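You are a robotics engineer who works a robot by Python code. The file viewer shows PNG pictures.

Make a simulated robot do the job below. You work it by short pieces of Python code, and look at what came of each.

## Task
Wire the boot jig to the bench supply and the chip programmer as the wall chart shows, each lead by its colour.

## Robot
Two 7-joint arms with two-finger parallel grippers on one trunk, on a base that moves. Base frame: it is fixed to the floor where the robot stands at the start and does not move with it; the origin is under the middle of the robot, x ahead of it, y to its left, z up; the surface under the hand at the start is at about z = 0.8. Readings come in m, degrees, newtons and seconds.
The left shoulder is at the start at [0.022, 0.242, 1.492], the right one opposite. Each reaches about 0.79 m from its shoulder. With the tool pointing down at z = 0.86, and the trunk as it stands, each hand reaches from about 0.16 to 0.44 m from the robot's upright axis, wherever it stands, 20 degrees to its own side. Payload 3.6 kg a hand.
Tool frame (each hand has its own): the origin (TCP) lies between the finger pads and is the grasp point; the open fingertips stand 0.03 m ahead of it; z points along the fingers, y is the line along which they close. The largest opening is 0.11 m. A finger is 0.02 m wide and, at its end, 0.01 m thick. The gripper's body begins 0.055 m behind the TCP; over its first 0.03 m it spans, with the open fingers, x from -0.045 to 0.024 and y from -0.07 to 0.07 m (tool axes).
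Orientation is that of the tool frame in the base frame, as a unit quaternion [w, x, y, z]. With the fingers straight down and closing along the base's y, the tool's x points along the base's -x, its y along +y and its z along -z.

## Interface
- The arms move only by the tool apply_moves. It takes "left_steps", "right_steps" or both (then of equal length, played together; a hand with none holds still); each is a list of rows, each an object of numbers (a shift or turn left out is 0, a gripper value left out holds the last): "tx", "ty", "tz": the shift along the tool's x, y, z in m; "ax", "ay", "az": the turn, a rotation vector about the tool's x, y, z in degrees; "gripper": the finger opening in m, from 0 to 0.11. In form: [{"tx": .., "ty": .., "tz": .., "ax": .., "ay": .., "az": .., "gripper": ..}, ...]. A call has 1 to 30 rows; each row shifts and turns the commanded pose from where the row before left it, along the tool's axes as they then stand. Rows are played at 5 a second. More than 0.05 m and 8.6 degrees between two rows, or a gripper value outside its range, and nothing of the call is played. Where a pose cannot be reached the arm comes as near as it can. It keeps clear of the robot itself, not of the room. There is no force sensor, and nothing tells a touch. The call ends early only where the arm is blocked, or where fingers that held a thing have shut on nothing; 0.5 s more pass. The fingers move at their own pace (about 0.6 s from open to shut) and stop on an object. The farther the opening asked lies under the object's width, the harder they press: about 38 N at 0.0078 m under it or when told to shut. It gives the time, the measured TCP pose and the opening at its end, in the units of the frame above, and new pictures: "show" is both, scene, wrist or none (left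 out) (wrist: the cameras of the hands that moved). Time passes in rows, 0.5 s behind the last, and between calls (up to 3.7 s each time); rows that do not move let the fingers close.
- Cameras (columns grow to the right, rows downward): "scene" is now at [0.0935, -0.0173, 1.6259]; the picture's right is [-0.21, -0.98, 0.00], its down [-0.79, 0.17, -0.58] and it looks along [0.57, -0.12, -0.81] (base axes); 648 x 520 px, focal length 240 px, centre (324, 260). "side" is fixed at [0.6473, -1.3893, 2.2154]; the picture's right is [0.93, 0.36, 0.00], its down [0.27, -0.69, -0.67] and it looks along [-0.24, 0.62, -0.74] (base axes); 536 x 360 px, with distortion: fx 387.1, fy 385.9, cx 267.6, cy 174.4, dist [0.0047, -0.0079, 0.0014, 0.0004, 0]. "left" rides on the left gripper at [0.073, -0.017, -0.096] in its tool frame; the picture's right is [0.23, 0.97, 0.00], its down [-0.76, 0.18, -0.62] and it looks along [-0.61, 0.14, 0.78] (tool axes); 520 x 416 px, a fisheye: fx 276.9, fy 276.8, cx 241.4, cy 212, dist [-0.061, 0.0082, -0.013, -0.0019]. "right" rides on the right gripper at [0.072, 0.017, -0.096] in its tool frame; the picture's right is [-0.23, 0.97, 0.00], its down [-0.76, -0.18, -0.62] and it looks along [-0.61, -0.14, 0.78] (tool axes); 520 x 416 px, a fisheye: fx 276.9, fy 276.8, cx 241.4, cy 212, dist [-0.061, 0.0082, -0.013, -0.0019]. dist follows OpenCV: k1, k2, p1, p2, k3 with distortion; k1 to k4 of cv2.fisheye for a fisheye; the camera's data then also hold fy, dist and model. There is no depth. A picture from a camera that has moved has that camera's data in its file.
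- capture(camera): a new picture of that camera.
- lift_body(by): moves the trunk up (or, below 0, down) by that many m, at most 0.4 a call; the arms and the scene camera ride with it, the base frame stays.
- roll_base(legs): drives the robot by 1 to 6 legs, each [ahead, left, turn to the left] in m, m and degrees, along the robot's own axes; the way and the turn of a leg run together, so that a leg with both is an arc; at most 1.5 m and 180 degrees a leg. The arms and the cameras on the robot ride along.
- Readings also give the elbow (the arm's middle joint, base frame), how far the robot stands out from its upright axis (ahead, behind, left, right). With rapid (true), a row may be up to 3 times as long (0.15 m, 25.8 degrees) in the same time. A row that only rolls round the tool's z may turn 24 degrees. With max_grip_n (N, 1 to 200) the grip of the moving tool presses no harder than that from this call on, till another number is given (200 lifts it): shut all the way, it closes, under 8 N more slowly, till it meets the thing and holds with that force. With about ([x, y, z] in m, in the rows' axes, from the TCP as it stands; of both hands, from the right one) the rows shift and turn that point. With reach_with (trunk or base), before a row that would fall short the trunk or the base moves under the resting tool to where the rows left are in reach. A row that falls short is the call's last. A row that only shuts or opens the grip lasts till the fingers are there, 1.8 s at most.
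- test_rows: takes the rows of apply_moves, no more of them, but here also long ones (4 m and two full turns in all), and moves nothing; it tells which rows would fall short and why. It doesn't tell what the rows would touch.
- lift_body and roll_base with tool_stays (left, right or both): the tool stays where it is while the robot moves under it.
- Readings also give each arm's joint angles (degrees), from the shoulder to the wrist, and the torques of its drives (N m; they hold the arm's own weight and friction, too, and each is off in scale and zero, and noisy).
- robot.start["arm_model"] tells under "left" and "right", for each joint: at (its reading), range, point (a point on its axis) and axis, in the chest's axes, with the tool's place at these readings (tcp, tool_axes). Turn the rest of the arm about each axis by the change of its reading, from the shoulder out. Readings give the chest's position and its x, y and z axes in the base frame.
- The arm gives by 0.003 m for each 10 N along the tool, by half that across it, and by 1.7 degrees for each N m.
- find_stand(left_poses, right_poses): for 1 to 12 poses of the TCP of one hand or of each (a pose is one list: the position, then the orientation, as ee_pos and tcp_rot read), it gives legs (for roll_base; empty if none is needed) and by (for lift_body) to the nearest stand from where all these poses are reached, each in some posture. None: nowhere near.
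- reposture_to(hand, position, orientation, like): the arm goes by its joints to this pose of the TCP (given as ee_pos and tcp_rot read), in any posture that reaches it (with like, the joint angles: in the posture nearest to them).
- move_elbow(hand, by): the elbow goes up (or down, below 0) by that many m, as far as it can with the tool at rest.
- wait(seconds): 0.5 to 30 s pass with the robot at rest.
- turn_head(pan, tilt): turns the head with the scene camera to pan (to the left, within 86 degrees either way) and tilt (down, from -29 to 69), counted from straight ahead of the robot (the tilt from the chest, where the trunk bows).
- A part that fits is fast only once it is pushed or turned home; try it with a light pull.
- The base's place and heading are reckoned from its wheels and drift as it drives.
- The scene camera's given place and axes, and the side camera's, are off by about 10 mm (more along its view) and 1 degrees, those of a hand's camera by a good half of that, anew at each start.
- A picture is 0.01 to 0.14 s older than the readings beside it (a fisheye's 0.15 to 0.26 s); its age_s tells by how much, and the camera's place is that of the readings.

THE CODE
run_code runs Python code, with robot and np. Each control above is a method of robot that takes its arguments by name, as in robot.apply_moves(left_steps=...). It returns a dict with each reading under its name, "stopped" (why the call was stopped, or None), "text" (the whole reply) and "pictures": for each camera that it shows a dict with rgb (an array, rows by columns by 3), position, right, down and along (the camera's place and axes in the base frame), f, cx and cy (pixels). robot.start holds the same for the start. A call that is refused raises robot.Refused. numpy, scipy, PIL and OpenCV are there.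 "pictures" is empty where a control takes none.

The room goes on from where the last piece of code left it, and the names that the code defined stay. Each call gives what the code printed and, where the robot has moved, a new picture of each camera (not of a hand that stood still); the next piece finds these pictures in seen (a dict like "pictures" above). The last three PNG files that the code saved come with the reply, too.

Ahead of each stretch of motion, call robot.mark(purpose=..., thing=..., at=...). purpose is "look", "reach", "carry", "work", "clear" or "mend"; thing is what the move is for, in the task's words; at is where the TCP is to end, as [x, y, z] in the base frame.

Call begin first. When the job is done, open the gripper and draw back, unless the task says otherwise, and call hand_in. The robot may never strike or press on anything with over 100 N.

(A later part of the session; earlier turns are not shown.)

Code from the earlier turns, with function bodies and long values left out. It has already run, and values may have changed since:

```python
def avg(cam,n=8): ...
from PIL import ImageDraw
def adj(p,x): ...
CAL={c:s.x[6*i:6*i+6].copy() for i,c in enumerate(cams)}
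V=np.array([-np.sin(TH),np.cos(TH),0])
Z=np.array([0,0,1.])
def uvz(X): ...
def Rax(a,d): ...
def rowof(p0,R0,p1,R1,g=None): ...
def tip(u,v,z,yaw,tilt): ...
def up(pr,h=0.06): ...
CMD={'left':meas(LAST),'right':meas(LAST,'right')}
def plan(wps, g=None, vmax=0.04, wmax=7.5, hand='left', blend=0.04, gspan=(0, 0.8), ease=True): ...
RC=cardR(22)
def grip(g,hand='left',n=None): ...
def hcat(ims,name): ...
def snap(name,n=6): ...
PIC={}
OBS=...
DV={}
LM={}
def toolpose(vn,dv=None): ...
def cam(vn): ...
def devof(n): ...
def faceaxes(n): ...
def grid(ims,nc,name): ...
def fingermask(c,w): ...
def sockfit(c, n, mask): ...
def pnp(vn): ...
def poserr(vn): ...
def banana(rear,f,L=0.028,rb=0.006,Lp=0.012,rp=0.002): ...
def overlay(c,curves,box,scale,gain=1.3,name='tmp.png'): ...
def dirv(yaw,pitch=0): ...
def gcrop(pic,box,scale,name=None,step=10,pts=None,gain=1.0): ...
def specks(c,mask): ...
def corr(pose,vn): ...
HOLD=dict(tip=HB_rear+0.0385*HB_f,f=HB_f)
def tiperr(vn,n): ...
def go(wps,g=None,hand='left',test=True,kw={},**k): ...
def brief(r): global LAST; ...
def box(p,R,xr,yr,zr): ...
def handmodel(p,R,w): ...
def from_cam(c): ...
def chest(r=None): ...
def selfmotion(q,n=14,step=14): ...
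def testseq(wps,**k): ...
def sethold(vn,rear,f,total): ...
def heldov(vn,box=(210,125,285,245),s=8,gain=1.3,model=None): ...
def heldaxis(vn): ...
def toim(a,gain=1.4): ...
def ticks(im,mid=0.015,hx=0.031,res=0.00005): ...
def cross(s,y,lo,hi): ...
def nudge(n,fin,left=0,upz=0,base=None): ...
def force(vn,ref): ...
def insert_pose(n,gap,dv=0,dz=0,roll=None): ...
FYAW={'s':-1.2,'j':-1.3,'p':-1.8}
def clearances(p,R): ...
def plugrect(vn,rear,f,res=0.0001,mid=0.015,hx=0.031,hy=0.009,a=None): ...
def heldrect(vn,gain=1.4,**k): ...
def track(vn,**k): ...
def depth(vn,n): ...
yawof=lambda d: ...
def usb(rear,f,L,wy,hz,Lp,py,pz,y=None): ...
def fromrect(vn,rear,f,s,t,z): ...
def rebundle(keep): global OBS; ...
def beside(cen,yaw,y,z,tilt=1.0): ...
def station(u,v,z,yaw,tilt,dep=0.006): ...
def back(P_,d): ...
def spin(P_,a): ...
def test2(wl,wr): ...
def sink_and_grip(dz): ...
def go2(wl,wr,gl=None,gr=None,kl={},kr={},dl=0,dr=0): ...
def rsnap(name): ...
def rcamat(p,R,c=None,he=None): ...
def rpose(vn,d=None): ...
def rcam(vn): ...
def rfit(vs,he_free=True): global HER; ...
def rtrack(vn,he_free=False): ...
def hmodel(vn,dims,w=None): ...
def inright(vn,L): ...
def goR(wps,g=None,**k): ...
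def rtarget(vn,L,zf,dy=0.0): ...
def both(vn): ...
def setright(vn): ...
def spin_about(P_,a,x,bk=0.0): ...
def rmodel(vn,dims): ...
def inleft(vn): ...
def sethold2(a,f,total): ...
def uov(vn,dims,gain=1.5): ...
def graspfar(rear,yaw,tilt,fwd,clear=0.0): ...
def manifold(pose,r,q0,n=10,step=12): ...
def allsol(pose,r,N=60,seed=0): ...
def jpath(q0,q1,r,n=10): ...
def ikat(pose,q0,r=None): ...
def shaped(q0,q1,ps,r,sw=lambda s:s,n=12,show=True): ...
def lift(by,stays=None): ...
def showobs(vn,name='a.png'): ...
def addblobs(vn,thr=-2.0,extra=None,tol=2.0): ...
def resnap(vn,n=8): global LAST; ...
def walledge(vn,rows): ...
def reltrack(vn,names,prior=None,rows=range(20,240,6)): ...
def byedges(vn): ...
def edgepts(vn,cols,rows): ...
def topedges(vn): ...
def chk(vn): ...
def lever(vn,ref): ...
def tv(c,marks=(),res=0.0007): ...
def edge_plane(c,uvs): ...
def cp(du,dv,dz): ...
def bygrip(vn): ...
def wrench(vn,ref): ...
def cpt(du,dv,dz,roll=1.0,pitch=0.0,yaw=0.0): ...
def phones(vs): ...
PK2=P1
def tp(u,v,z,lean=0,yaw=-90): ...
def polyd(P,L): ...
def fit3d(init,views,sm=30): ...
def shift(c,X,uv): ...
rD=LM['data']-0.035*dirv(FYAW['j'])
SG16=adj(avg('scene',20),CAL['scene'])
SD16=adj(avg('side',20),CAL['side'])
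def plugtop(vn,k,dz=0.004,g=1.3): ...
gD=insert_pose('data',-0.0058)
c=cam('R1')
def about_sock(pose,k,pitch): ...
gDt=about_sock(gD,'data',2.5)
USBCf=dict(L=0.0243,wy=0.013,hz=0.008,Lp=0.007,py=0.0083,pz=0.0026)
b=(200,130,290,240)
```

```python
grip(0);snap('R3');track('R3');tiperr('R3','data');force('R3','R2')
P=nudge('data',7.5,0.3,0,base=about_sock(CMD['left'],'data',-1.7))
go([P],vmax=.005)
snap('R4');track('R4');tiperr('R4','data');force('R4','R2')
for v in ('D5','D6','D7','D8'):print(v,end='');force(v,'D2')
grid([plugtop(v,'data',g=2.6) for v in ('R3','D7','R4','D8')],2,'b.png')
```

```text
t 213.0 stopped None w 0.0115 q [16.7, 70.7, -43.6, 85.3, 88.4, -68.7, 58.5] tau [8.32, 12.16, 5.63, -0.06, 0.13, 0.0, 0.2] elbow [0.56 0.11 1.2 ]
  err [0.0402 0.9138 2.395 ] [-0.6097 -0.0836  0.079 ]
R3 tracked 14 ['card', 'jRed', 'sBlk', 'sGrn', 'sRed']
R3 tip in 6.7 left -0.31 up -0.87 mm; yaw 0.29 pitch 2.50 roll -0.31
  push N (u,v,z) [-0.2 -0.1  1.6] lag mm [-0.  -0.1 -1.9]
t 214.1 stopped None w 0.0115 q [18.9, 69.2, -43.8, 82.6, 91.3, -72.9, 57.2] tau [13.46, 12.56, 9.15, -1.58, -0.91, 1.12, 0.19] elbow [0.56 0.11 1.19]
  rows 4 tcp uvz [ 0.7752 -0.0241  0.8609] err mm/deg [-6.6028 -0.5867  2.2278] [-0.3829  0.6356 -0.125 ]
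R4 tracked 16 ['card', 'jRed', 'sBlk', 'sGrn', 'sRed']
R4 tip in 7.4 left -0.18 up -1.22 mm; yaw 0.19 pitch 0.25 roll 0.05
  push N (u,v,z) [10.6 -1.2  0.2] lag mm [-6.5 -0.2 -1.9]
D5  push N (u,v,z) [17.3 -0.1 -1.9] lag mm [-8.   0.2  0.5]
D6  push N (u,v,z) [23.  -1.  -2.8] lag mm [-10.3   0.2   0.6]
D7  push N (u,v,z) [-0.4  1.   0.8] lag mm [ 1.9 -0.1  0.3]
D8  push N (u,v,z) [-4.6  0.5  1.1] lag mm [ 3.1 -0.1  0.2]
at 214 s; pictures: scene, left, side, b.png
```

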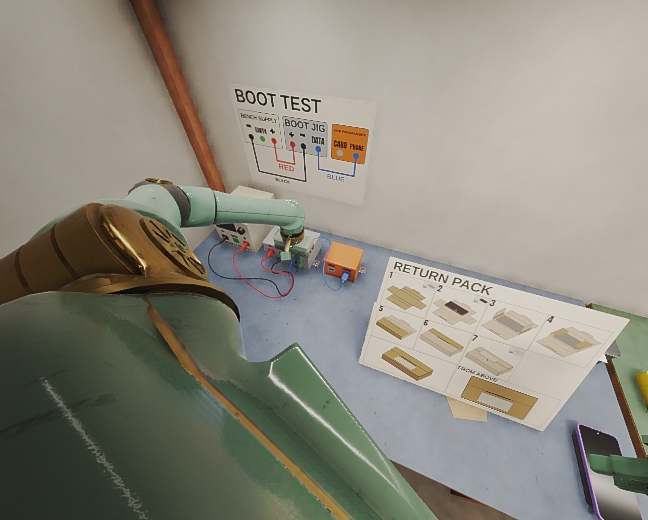

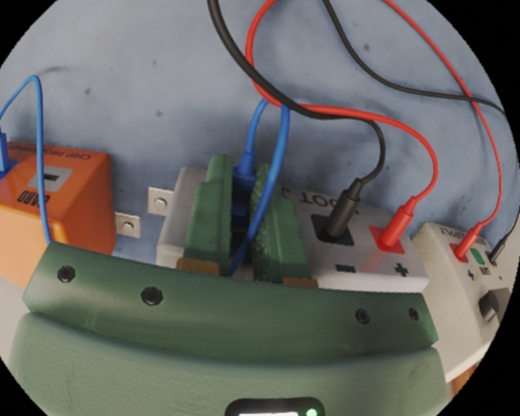

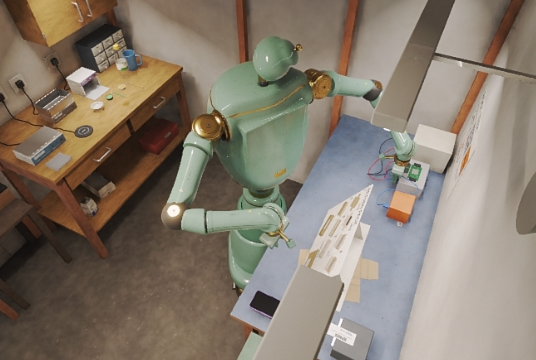

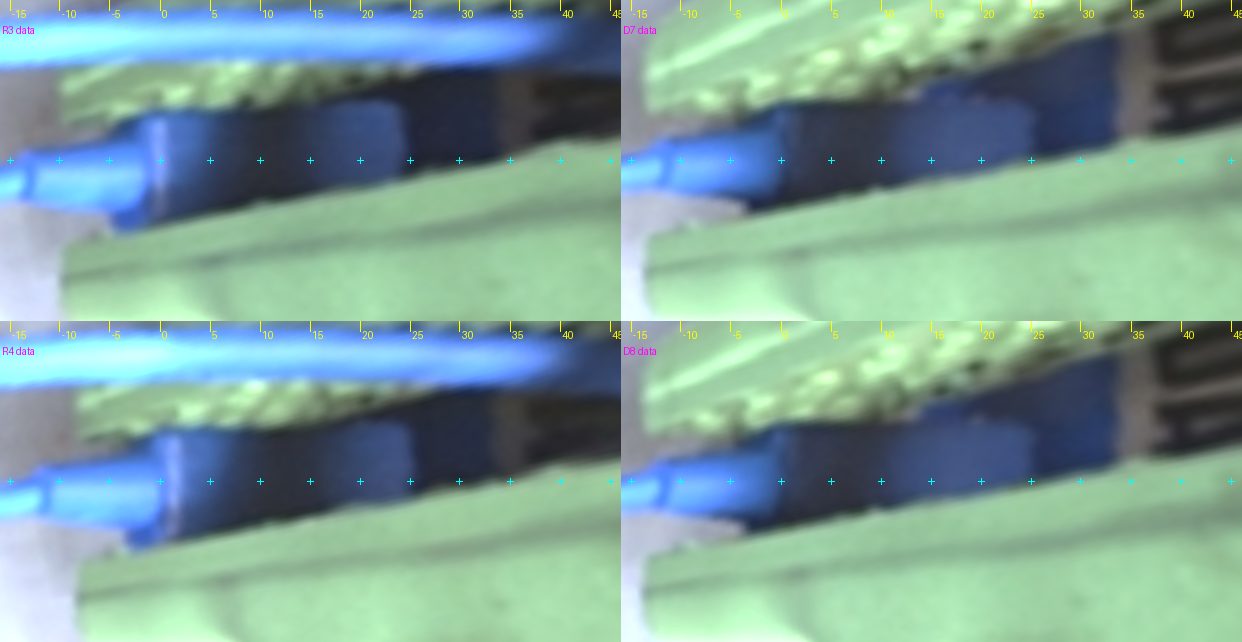

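```python
go([nudge('data',2.6,0,0)],vmax=.005)
snap('R5');track('R5');tiperr('R5','data');force('R5','R2')
P=nudge('data',-9.1-3.0,0,0,base=about_sock(CMD['left'],'data',-0.6))
robot.mark(purpose='mend',thing='blue lead at jig DATA (light pull)',at=[float(x) for x in P[0]])
go([P],vmax=.008)
snap('R6');track('R6');tiperr('R6','data');force('R6','R2')
grid([plugtop(v,'data',g=2.6) for v in ('R5','D6','R6','D8')],2,'b.png')
```

```text
t 214.5 stopped None w 0.0115 q [19.1, 69.0, -43.8, 82.3, 91.6, -73.3, 57.0] tau [15.37, 13.01, 10.54, -1.91, -1.46, 1.73, 0.14] elbow [0.56 0.11 1.19]
  rows 2 tcp uvz [ 0.7753 -0.0241  0.861 ] err mm/deg [-9.1025 -0.5192  2.3278] [-0.2761  0.8684 -0.1235]
R5 tracked 14 ['card', 'jRed', 'sBlk', 'sGrn', 'sRed']
R5 tip in 7.2 left -0.20 up -1.09 mm; yaw 0.05 pitch 0.01 roll 0.08
  push N (u,v,z) [15.9 -1.7 -1.1] lag mm [-9.2 -0.1 -1.6]
t 215.6 stopped None w 0.0115 q [17.9, 70.1, -43.8, 84.2, 90.6, -71.7, 58.1] tau [6.01, 10.46, 3.56, 1.16, 1.08, -0.5, 0.12] elbow [0.56 0.11 1.2 ]
  rows 4 tcp uvz [ 0.7738 -0.023   0.8608] err mm/deg [1.2947 0.2869 2.0021] [-0.3816 -0.4217 -0.2389]
R6 tracked 15 ['card', 'jRed', 'sBlk', 'sGrn', 'sRed']
R6 tip in 7.1 left -0.10 up -0.82 mm; yaw 0.09 pitch 0.57 roll 0.09
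  push N (u,v,z) [-6.9 -1.   2.2] lag mm [ 2.3 -0.3 -1.7]
at 216 s; pictures: scene, side, b.png
```

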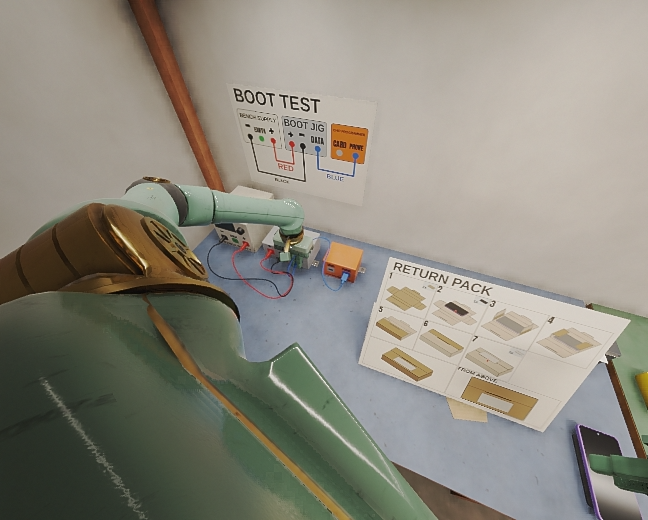

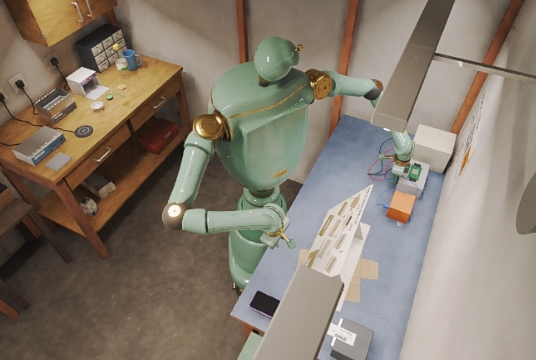

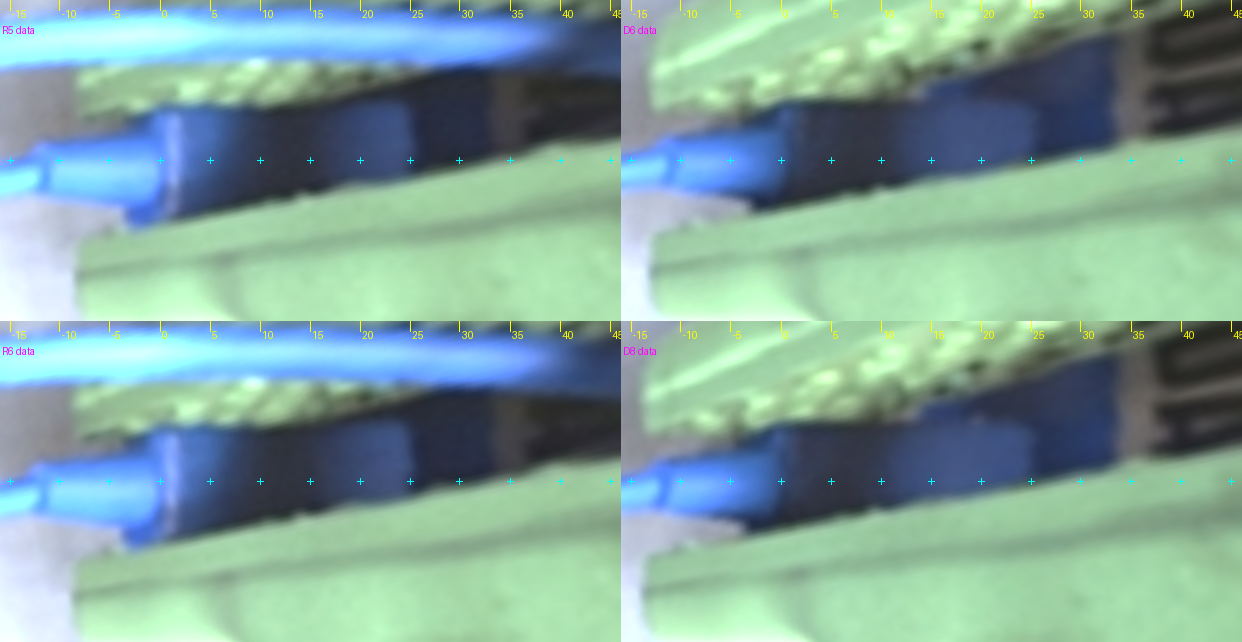

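```python
robot.mark(purpose='clear',thing='blue lead at jig DATA',at=[float(x) for x in up(CMD['left'],0.07)[0]])
grip(0.03);snap('R7');track('R7')
HOLD.clear();HOLD.update(tip=np.array([-0.0343+0.006,0,0.022]),f=np.array([-1.,0,0]),total=0.0343)
gP=insert_pose('phone',-0.0083)
W=[up(CMD['left'],0.075),up(gP,0.075),up(gP,0.024)]
robot.mark(purpose='mend',thing='blue lead at programmer PHONE (press home again)',at=[float(x) for x in gP[0]])
go(W,vmax=.024,blend=.022)
snap('S1',8);track('S1');print(poserr('S1'))
c=cam('S1');gcrop(c,(140,60,400,280),4.5,'a.png',10,None,1.3)
grid([plugtop('R7','data',g=2),plugtop('D9','data',g=2),plugtop('S1','data'),plugtop('E7','data'),plugtop('S1','phone',.0045,1.6),plugtop('E7','phone',.0045,2),plugtop('R1','phone',.0045,1.6),plugtop('L6','phone',.0045)],2,'b.png')
```

```text
t 216.4 stopped None w 0.0298 q [18.0, 70.2, -43.8, 84.2, 91.3, -72.1, 57.9] tau [8.35, 11.31, 5.31, -0.55, 0.28, -0.16, 0.14] elbow [0.56 0.11 1.2 ]
  err [0.4549 0.7167 3.3021] [-0.5118  0.0315 -0.0087]
R7 tracked 10 ['card', 'jRed', 'sBlk', 'sGrn', 'sRed']
t 219.5 stopped None w 0.0298 q [33.8, 53.2, -48.3, 90.3, 87.1, -95.1, 83.9] tau [10.95, 6.11, 5.27, 1.0, 0.15, -0.01, 0.15] elbow [0.59 0.03 1.15]
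  rows 14 tcp uvz [ 0.7679 -0.19    0.8908] err mm/deg [-1.3267 -0.2367  5.3658] [-0.3406 -0.1239 -0.0666]
S1 tracked 8 ['data', 'jBlk']
(array([-0.0017, -0.    ,  0.0061]), array([-0.0035, -0.0001, -0.0031]))
at 220 s; pictures: scene, left, side, a.png, b.png
```

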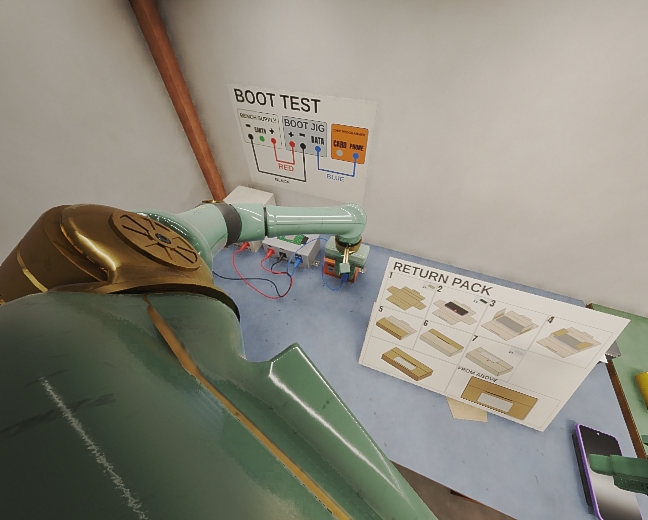

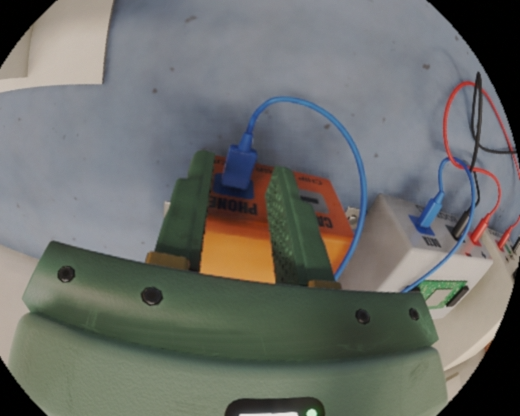

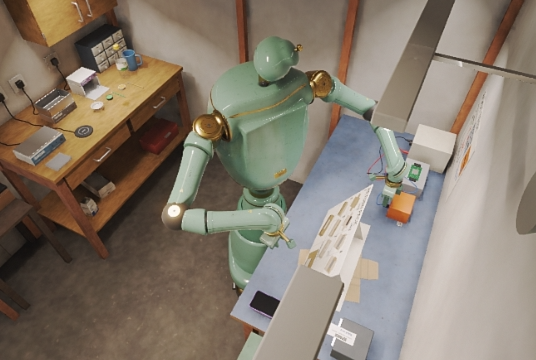

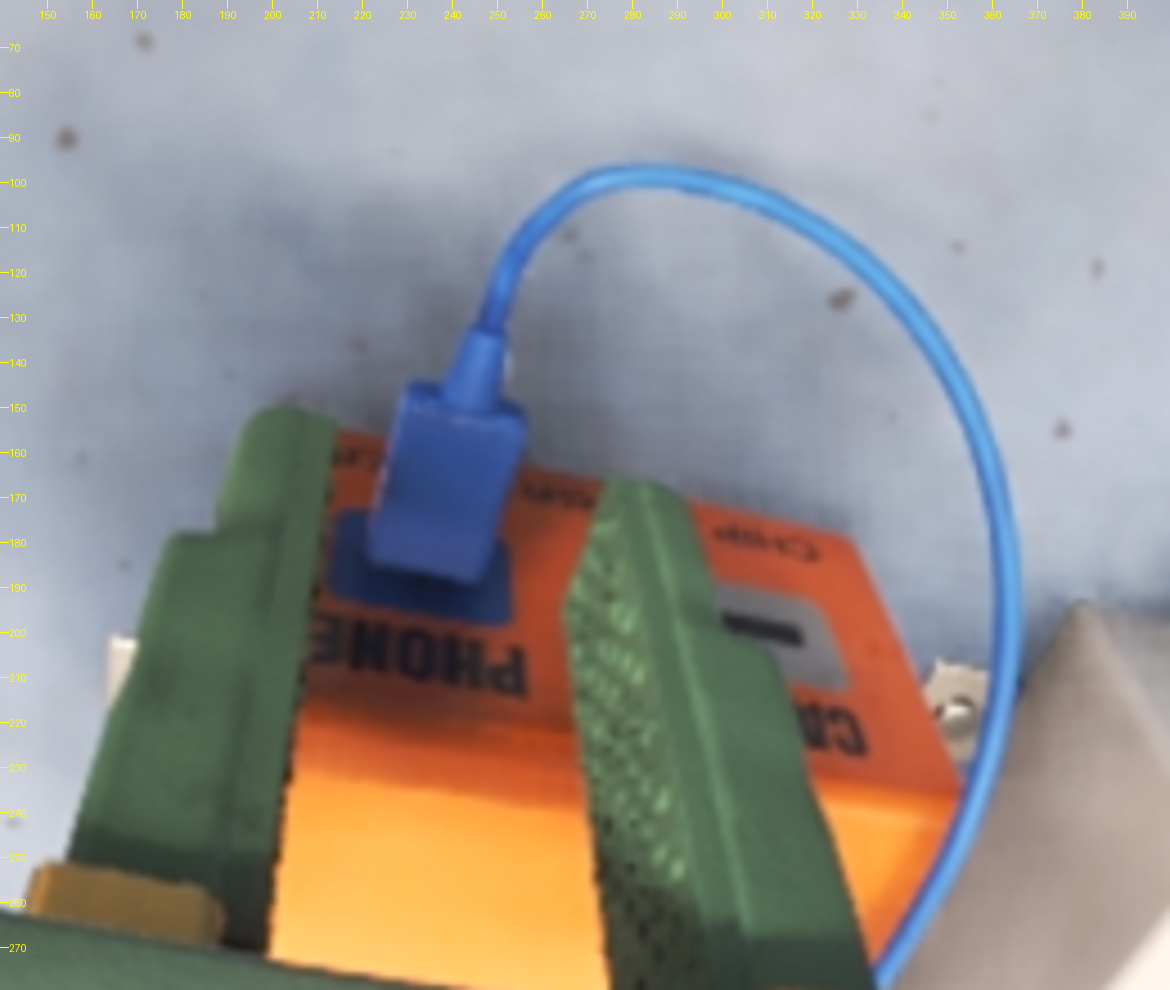

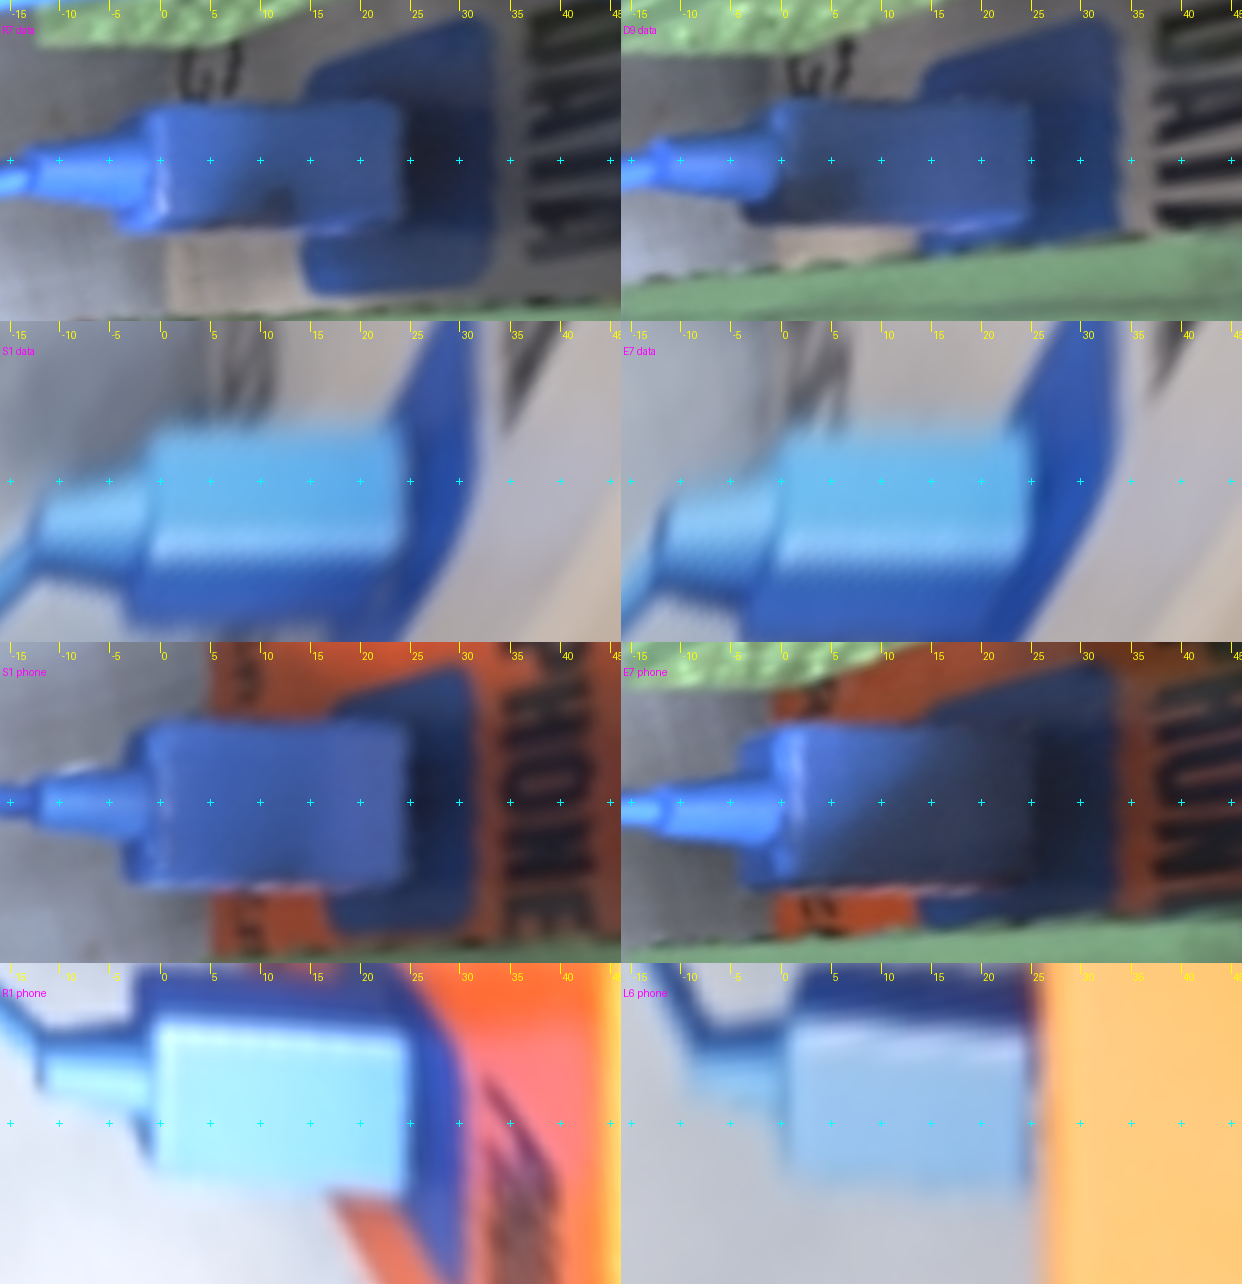

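```python
gPt=about_sock(gP,'phone',1.0)
go([up(corr(gPt,'S1'),0.0015)],vmax=.014)
snap('S2');track('S2');tiperr('S2','phone')
p,R=toolpose('S2');lat=(p+R@HOLD['tip']-LM['phone'])@np.cross(Z,dirv(FYAW['p']))
if abs(lat)<0.001:
    grip(0);snap('S3');track('S3');tiperr('S3','phone');force('S3','S2')
    grid([plugtop(v,'phone',.0045,2.6) for v in ('S2','E7','S3','E6')],2,'b.png')
```

```text
t 220.8 stopped None w 0.0298 q [32.2, 50.4, -48.9, 85.9, 82.2, -90.8, 80.8] tau [11.69, 6.22, 5.35, 1.74, 0.13, -0.03, 0.17] elbow [0.59 0.02 1.14]
  rows 4 tcp uvz [ 0.7699 -0.1897  0.8612] err mm/deg [-0.6162 -0.129   4.808 ] [-0.2573  0.0574 -0.361 ]
S2 tracked 11 ['data', 'jBlk']
S2 tip in 8.1 left -0.97 up 0.10 mm; yaw -0.19 pitch 0.89 roll -0.03
t 221.3 stopped None w 0.0156 q [31.9, 50.7, -48.7, 86.1, 82.2, -90.2, 80.5] tau [12.48, 5.86, 5.54, 2.59, 0.38, 0.3, 0.15] elbow [0.59 0.03 1.13]
  err [-1.456   0.3008  4.708 ] [-0.5977 -0.067  -0.3641]
S3 tracked 13 ['data', 'jBlk']
S3 tip in 8.5 left -0.24 up -0.31 mm; yaw -0.17 pitch 1.03 roll -0.38
  push N (u,v,z) [-0.4 -1.6  1.3] lag mm [ 0.4  0.8 -0.5]
at 221 s; pictures: scene, left, side, b.png
```

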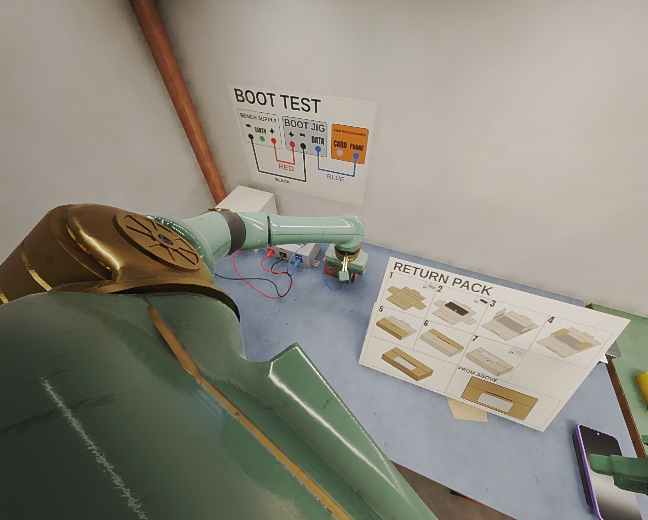

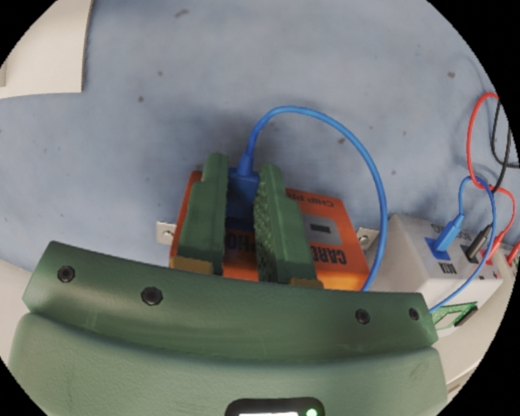

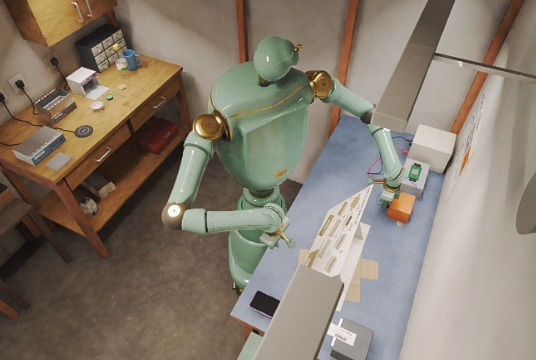

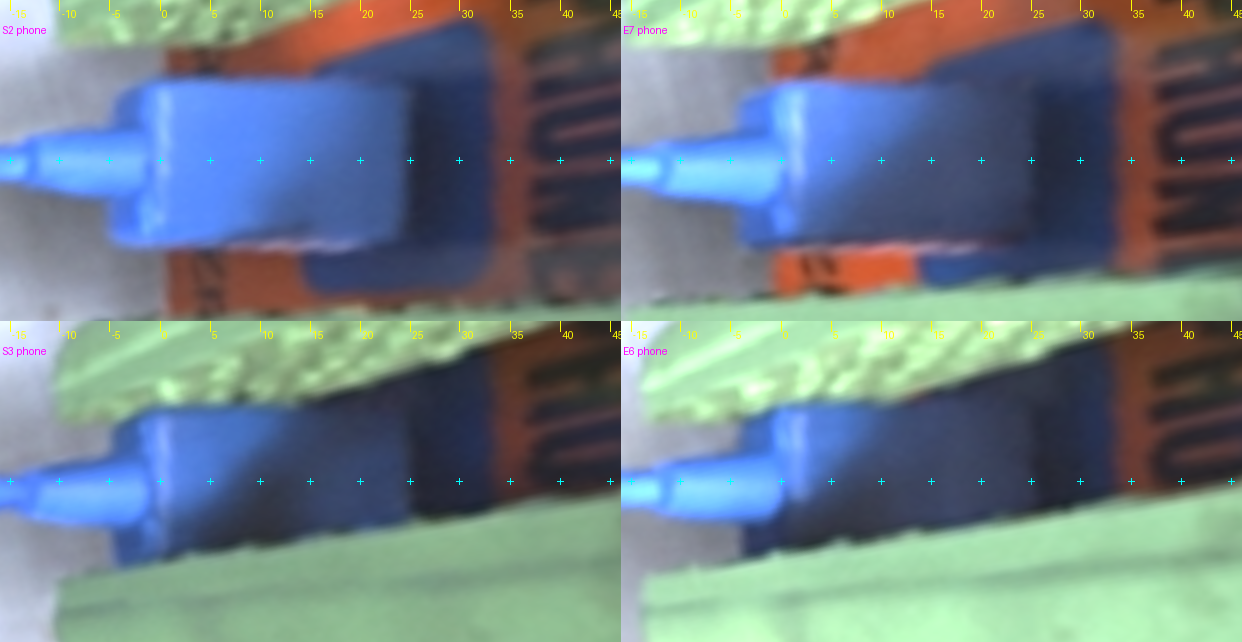

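```python
P=nudge('phone',8.8,0.5,0,base=about_sock(CMD['left'],'phone',-0.8))
go([P],vmax=.005)
snap('S4');track('S4');tiperr('S4','phone');force('S4','S2')
lag=uvz(poserr('S4')[0]-poserr('S3')[0])[0]*1e3
P=nudge('phone',lag-2.2,0,0,base=about_sock(CMD['left'],'phone',-0.6))
robot.mark(purpose='mend',thing='blue lead at programmer PHONE (light pull)',at=[float(x) for x in P[0]])
go([P],vmax=.008)
snap('S5');track('S5');tiperr('S5','phone');force('S5','S2')
grid([plugtop(v,'phone',.0045,2.6) for v in ('S4','E5','S5','E6')],2,'b.png')
SG17=adj(avg('scene',12),CAL['scene']);SD17=adj(avg('side',12),CAL['side'])
hcat([gcrop(SG17,(200,215,380,335),5,None,20,None,1.2),gcrop(SD17,(335,130,435,230),6,None,20,None,1.2)],'a.png')
```

```text
t 222.6 stopped None w 0.0156 q [33.3, 49.7, -48.9, 83.5, 84.4, -92.0, 79.5] tau [19.05, 7.88, 10.16, -0.07, -2.32, 1.11, 0.08] elbow [0.59 0.02 1.14]
  rows 4 tcp uvz [ 0.7704 -0.1889  0.8626] err mm/deg [-9.1369  0.5035  5.9062] [-0.3279  0.7469 -0.1279]
S4 tracked 12 ['data', 'jBlk']
S4 tip in 9.1 left -0.15 up -0.49 mm; yaw 0.02 pitch -0.52 roll -0.07
  push N (u,v,z) [17.4 -3.6 -2.4] lag mm [-7.5  0.5 -0.2]
t 223.5 stopped None w 0.0156 q [32.7, 50.2, -48.9, 85.0, 83.7, -91.7, 80.7] tau [10.49, 5.06, 4.6, 2.5, 0.71, 0.22, 0.11] elbow [0.59 0.02 1.13]
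  rows 3 tcp uvz [ 0.7702 -0.189   0.8625] err mm/deg [0.516  0.0657 5.6743] [-0.2222 -0.1936  0.1018]
S5 tracked 14 ['data', 'jBlk']
S5 tip in 8.9 left -0.17 up -0.38 mm; yaw 0.18 pitch -0.21 roll -0.04
  push N (u,v,z) [-2.4 -1.5 -0.9] lag mm [ 2.1  0.1 -0.4]
at 224 s; pictures: scene, side, b.png, a.png
```

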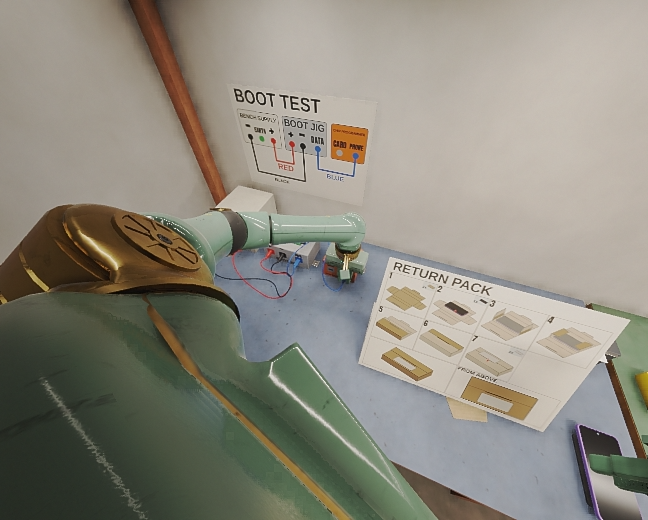

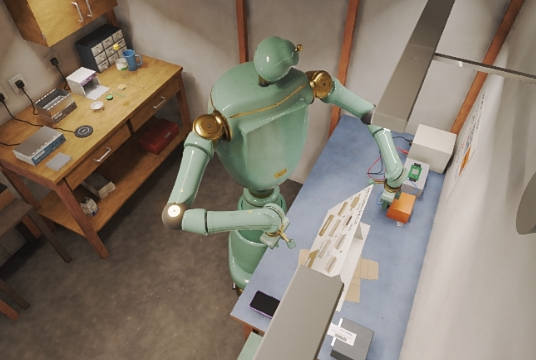

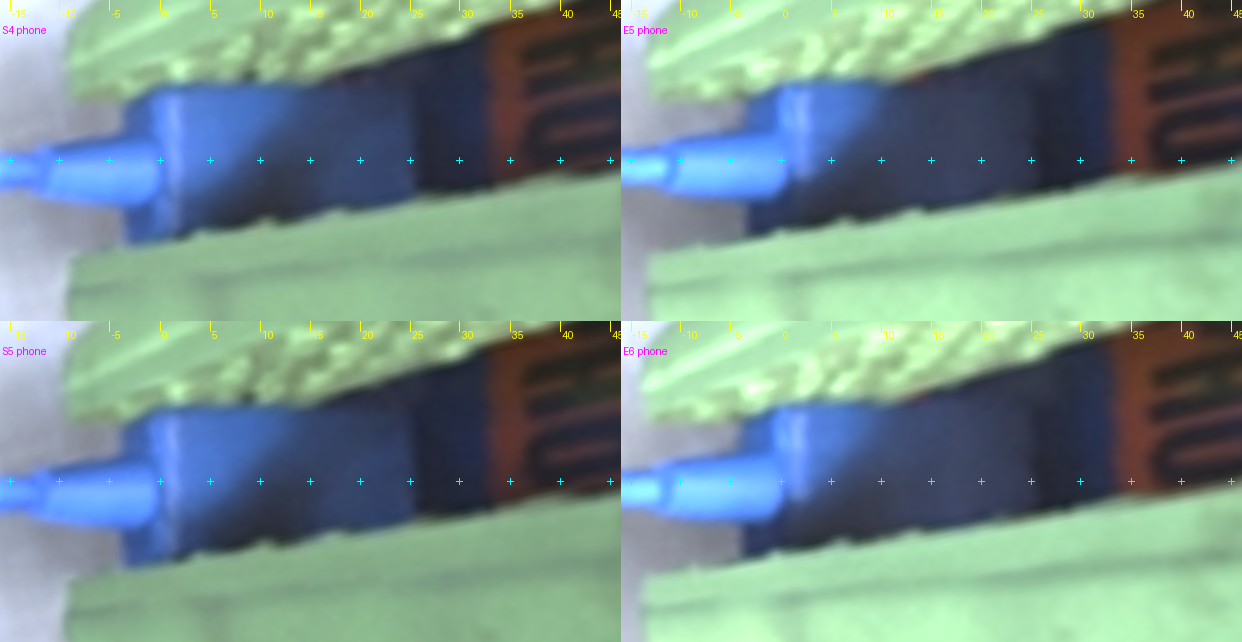

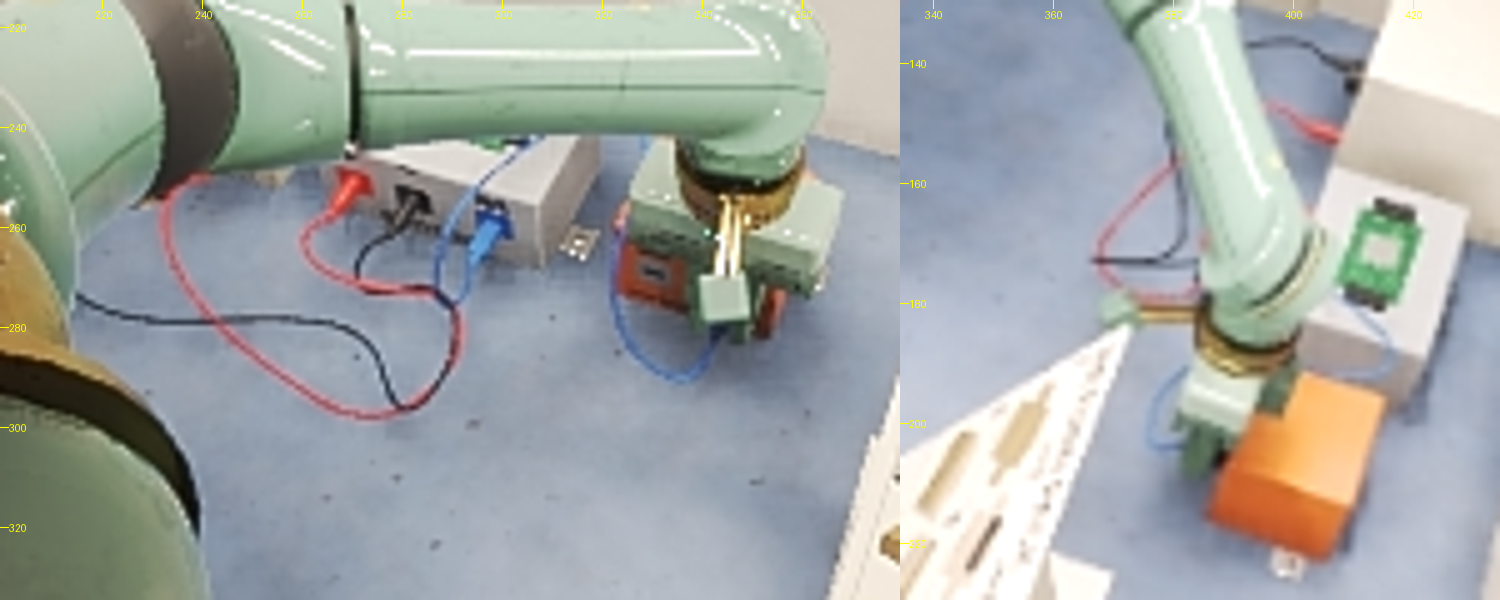

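```python
PRE=back(PK2,0.052)
W=[nudge('phone',-3,0,45),tip(.745,-.175,.98,-40,12),(PRE[0]+0.275*V+0.005*Z,RC),PRE]
rows,path=plan(W,0.036,vmax=.035,blend=.03);print(len(rows),robot.test_rows(left_steps=rows+[rowof(*PRE,*PK2)])['text'])
def carddist(p,R,du=-0.04,dv=-0.3695):
    pts=np.array([p+R@np.array(t) for t in [(x,y,z) for x in(-.024,.024) for y in(-.065,.065) for z in(-.055,-.11)]+[(-.045,y,z) for y in(-.02,.02) for z in(-.055,-.1)]+[(x,y,.03) for x in(-.01,.01) for y in(-.028,.028)]+[(.095,y,z) for y in(-.04,.005) for z in(-.085,-.13)]+[(.05*np.cos(a),.05*np.sin(a),-.19) for a in np.arange(0,6.2,.8)]])
    Q=uvz(pts);s=np.clip((Q[:,0]-0.59-du)*0.5+(Q[:,2]-0.802)*0.866,0,0.30);cv=np.clip(Q[:,1],-0.3415+dv,0.0775+dv)
    return np.linalg.norm(Q-np.c_[0.59+du+s*0.5,cv,0.802+s*0.866],axis=1).min()
print([round(carddist(*x),3) for x in path])
for du in (-0.12,-0.14,-0.16):
    WC=[cp(-0.047,-0.372,0.025),cp(du,-0.2,0.025),cp(du,-0.01,0.012),cp(du+0.01,-0.01,0.002),cp(-0.037,-0.01,0.002)]
    print(du,testseq(W+[PK2]+WC))
    print(np.round(ikat(cp(du,-0.01,0.002),[33,80,-38,105,150,-105,-5])[0]))
```

```text
24 every row is in reach
[np.float64(0.066), np.float64(0.067), np.float64(0.062), np.float64(0.058), np.float64(0.065), np.float64(0.066), np.float64(0.061), np.float64(0.064), np.float64(0.069), np.float64(0.078), np.float64(0.075), np.float64(0.067), np.float64(0.063), np.float64(0.062), np.float64(0.06), np.float64(0.043), np.float64(0.031), np.float64(0.029), np.float64(0.029), np.float64(0.028), np.float64(0.028), np.float64(0.028), np.float64(0.027), np.float64(0.027)]
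-0.12 every row is in reach
[ 22.  90. -40. 119. 141. -82. -13.]
-0.14 every row is in reach
[ 20.  93. -41. 124. 140. -77. -14.]
-0.16 every row is in reach
[ 19.  96. -43. 128. 138. -72. -16.]
at 224 s; pictures: scene, side
```

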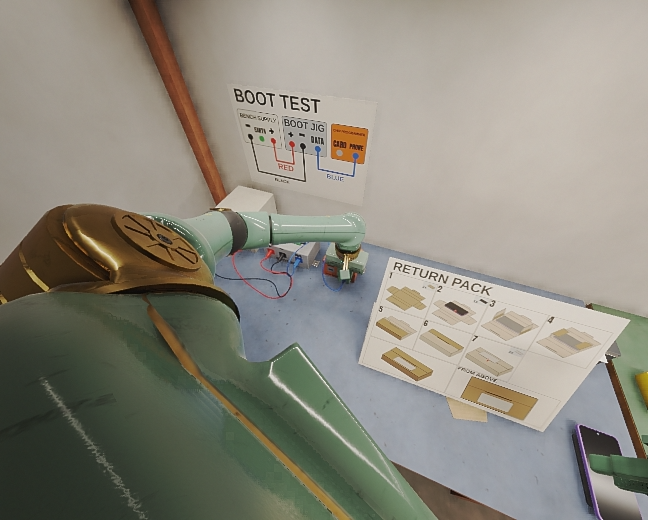

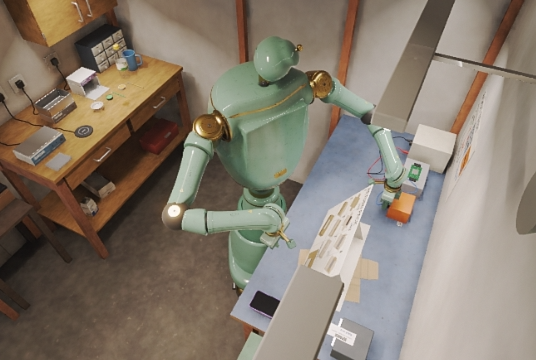

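```python
robot.mark(purpose='clear',thing='blue lead at programmer PHONE',at=[float(x) for x in W[0][0]])
grip(0.029);snap('S6');track('S6')
robot.mark(purpose='reach',thing='RETURN PACK card (to put it back)',at=[float(x) for x in PK2[0]])
go(W+[up(PK2,0.0005)],g=0.037,vmax=.035,blend=.022,gspan=(0.25,0.3))
snap('CQ1');print(uvz(toolpose('CQ1')[0]-toolpose('CP8')[0])*1e3,uvz(toolpose('CQ1')[0]-toolpose('CP7')[0])*1e3)
hcat([gcrop(PIC[v],(150,60,380,300),2.3,None,20) for v in ('CP1','CP8','CQ1')],'a.png')
grid([plugtop(v,'phone',.0045,2.6) for v in ('S6','E7','S2')],2,'b.png')
SG18=adj(avg('scene',12),CAL['scene']);SD18=adj(avg('side',12),CAL['side'])
mk=[((-0.16,-0.006),(0,255,0)),((-0.037,-0.006),(255,0,255))]
grid([tv(SG18,mk),tv(SD18,mk)],1,'c.png')
```

```text
t 224.3 stopped None w 0.0287 q [32.6, 50.2, -48.9, 85.2, 83.6, -91.6, 80.8] tau [11.58, 7.23, 5.23, 1.52, 0.25, -0.03, 0.15] elbow [0.59 0.02 1.13]
  err [-0.2384 -0.5008  3.0743] [-0.3335 -0.3115  0.102 ]
S6 tracked 10 ['data', 'jBlk']
t 229.9 stopped None w 0.037 q [62.8, 17.9, -52.6, 68.2, 122.5, -108.5, 20.5] tau [17.12, 0.18, 4.83, 2.63, 0.61, 0.34, 0.16] elbow [ 0.64 -0.18  1.17]
  rows 26 tcp uvz [ 0.6915 -0.5079  1.0585] err mm/deg [-4.0397  1.3059  6.8058] [-0.6203 -0.1367  0.1496]
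[-1.9945  0.6046  1.1824] [-1.0976 -0.0292  0.3647]
at 230 s; pictures: scene, left, side, a.png, b.png, c.png
```

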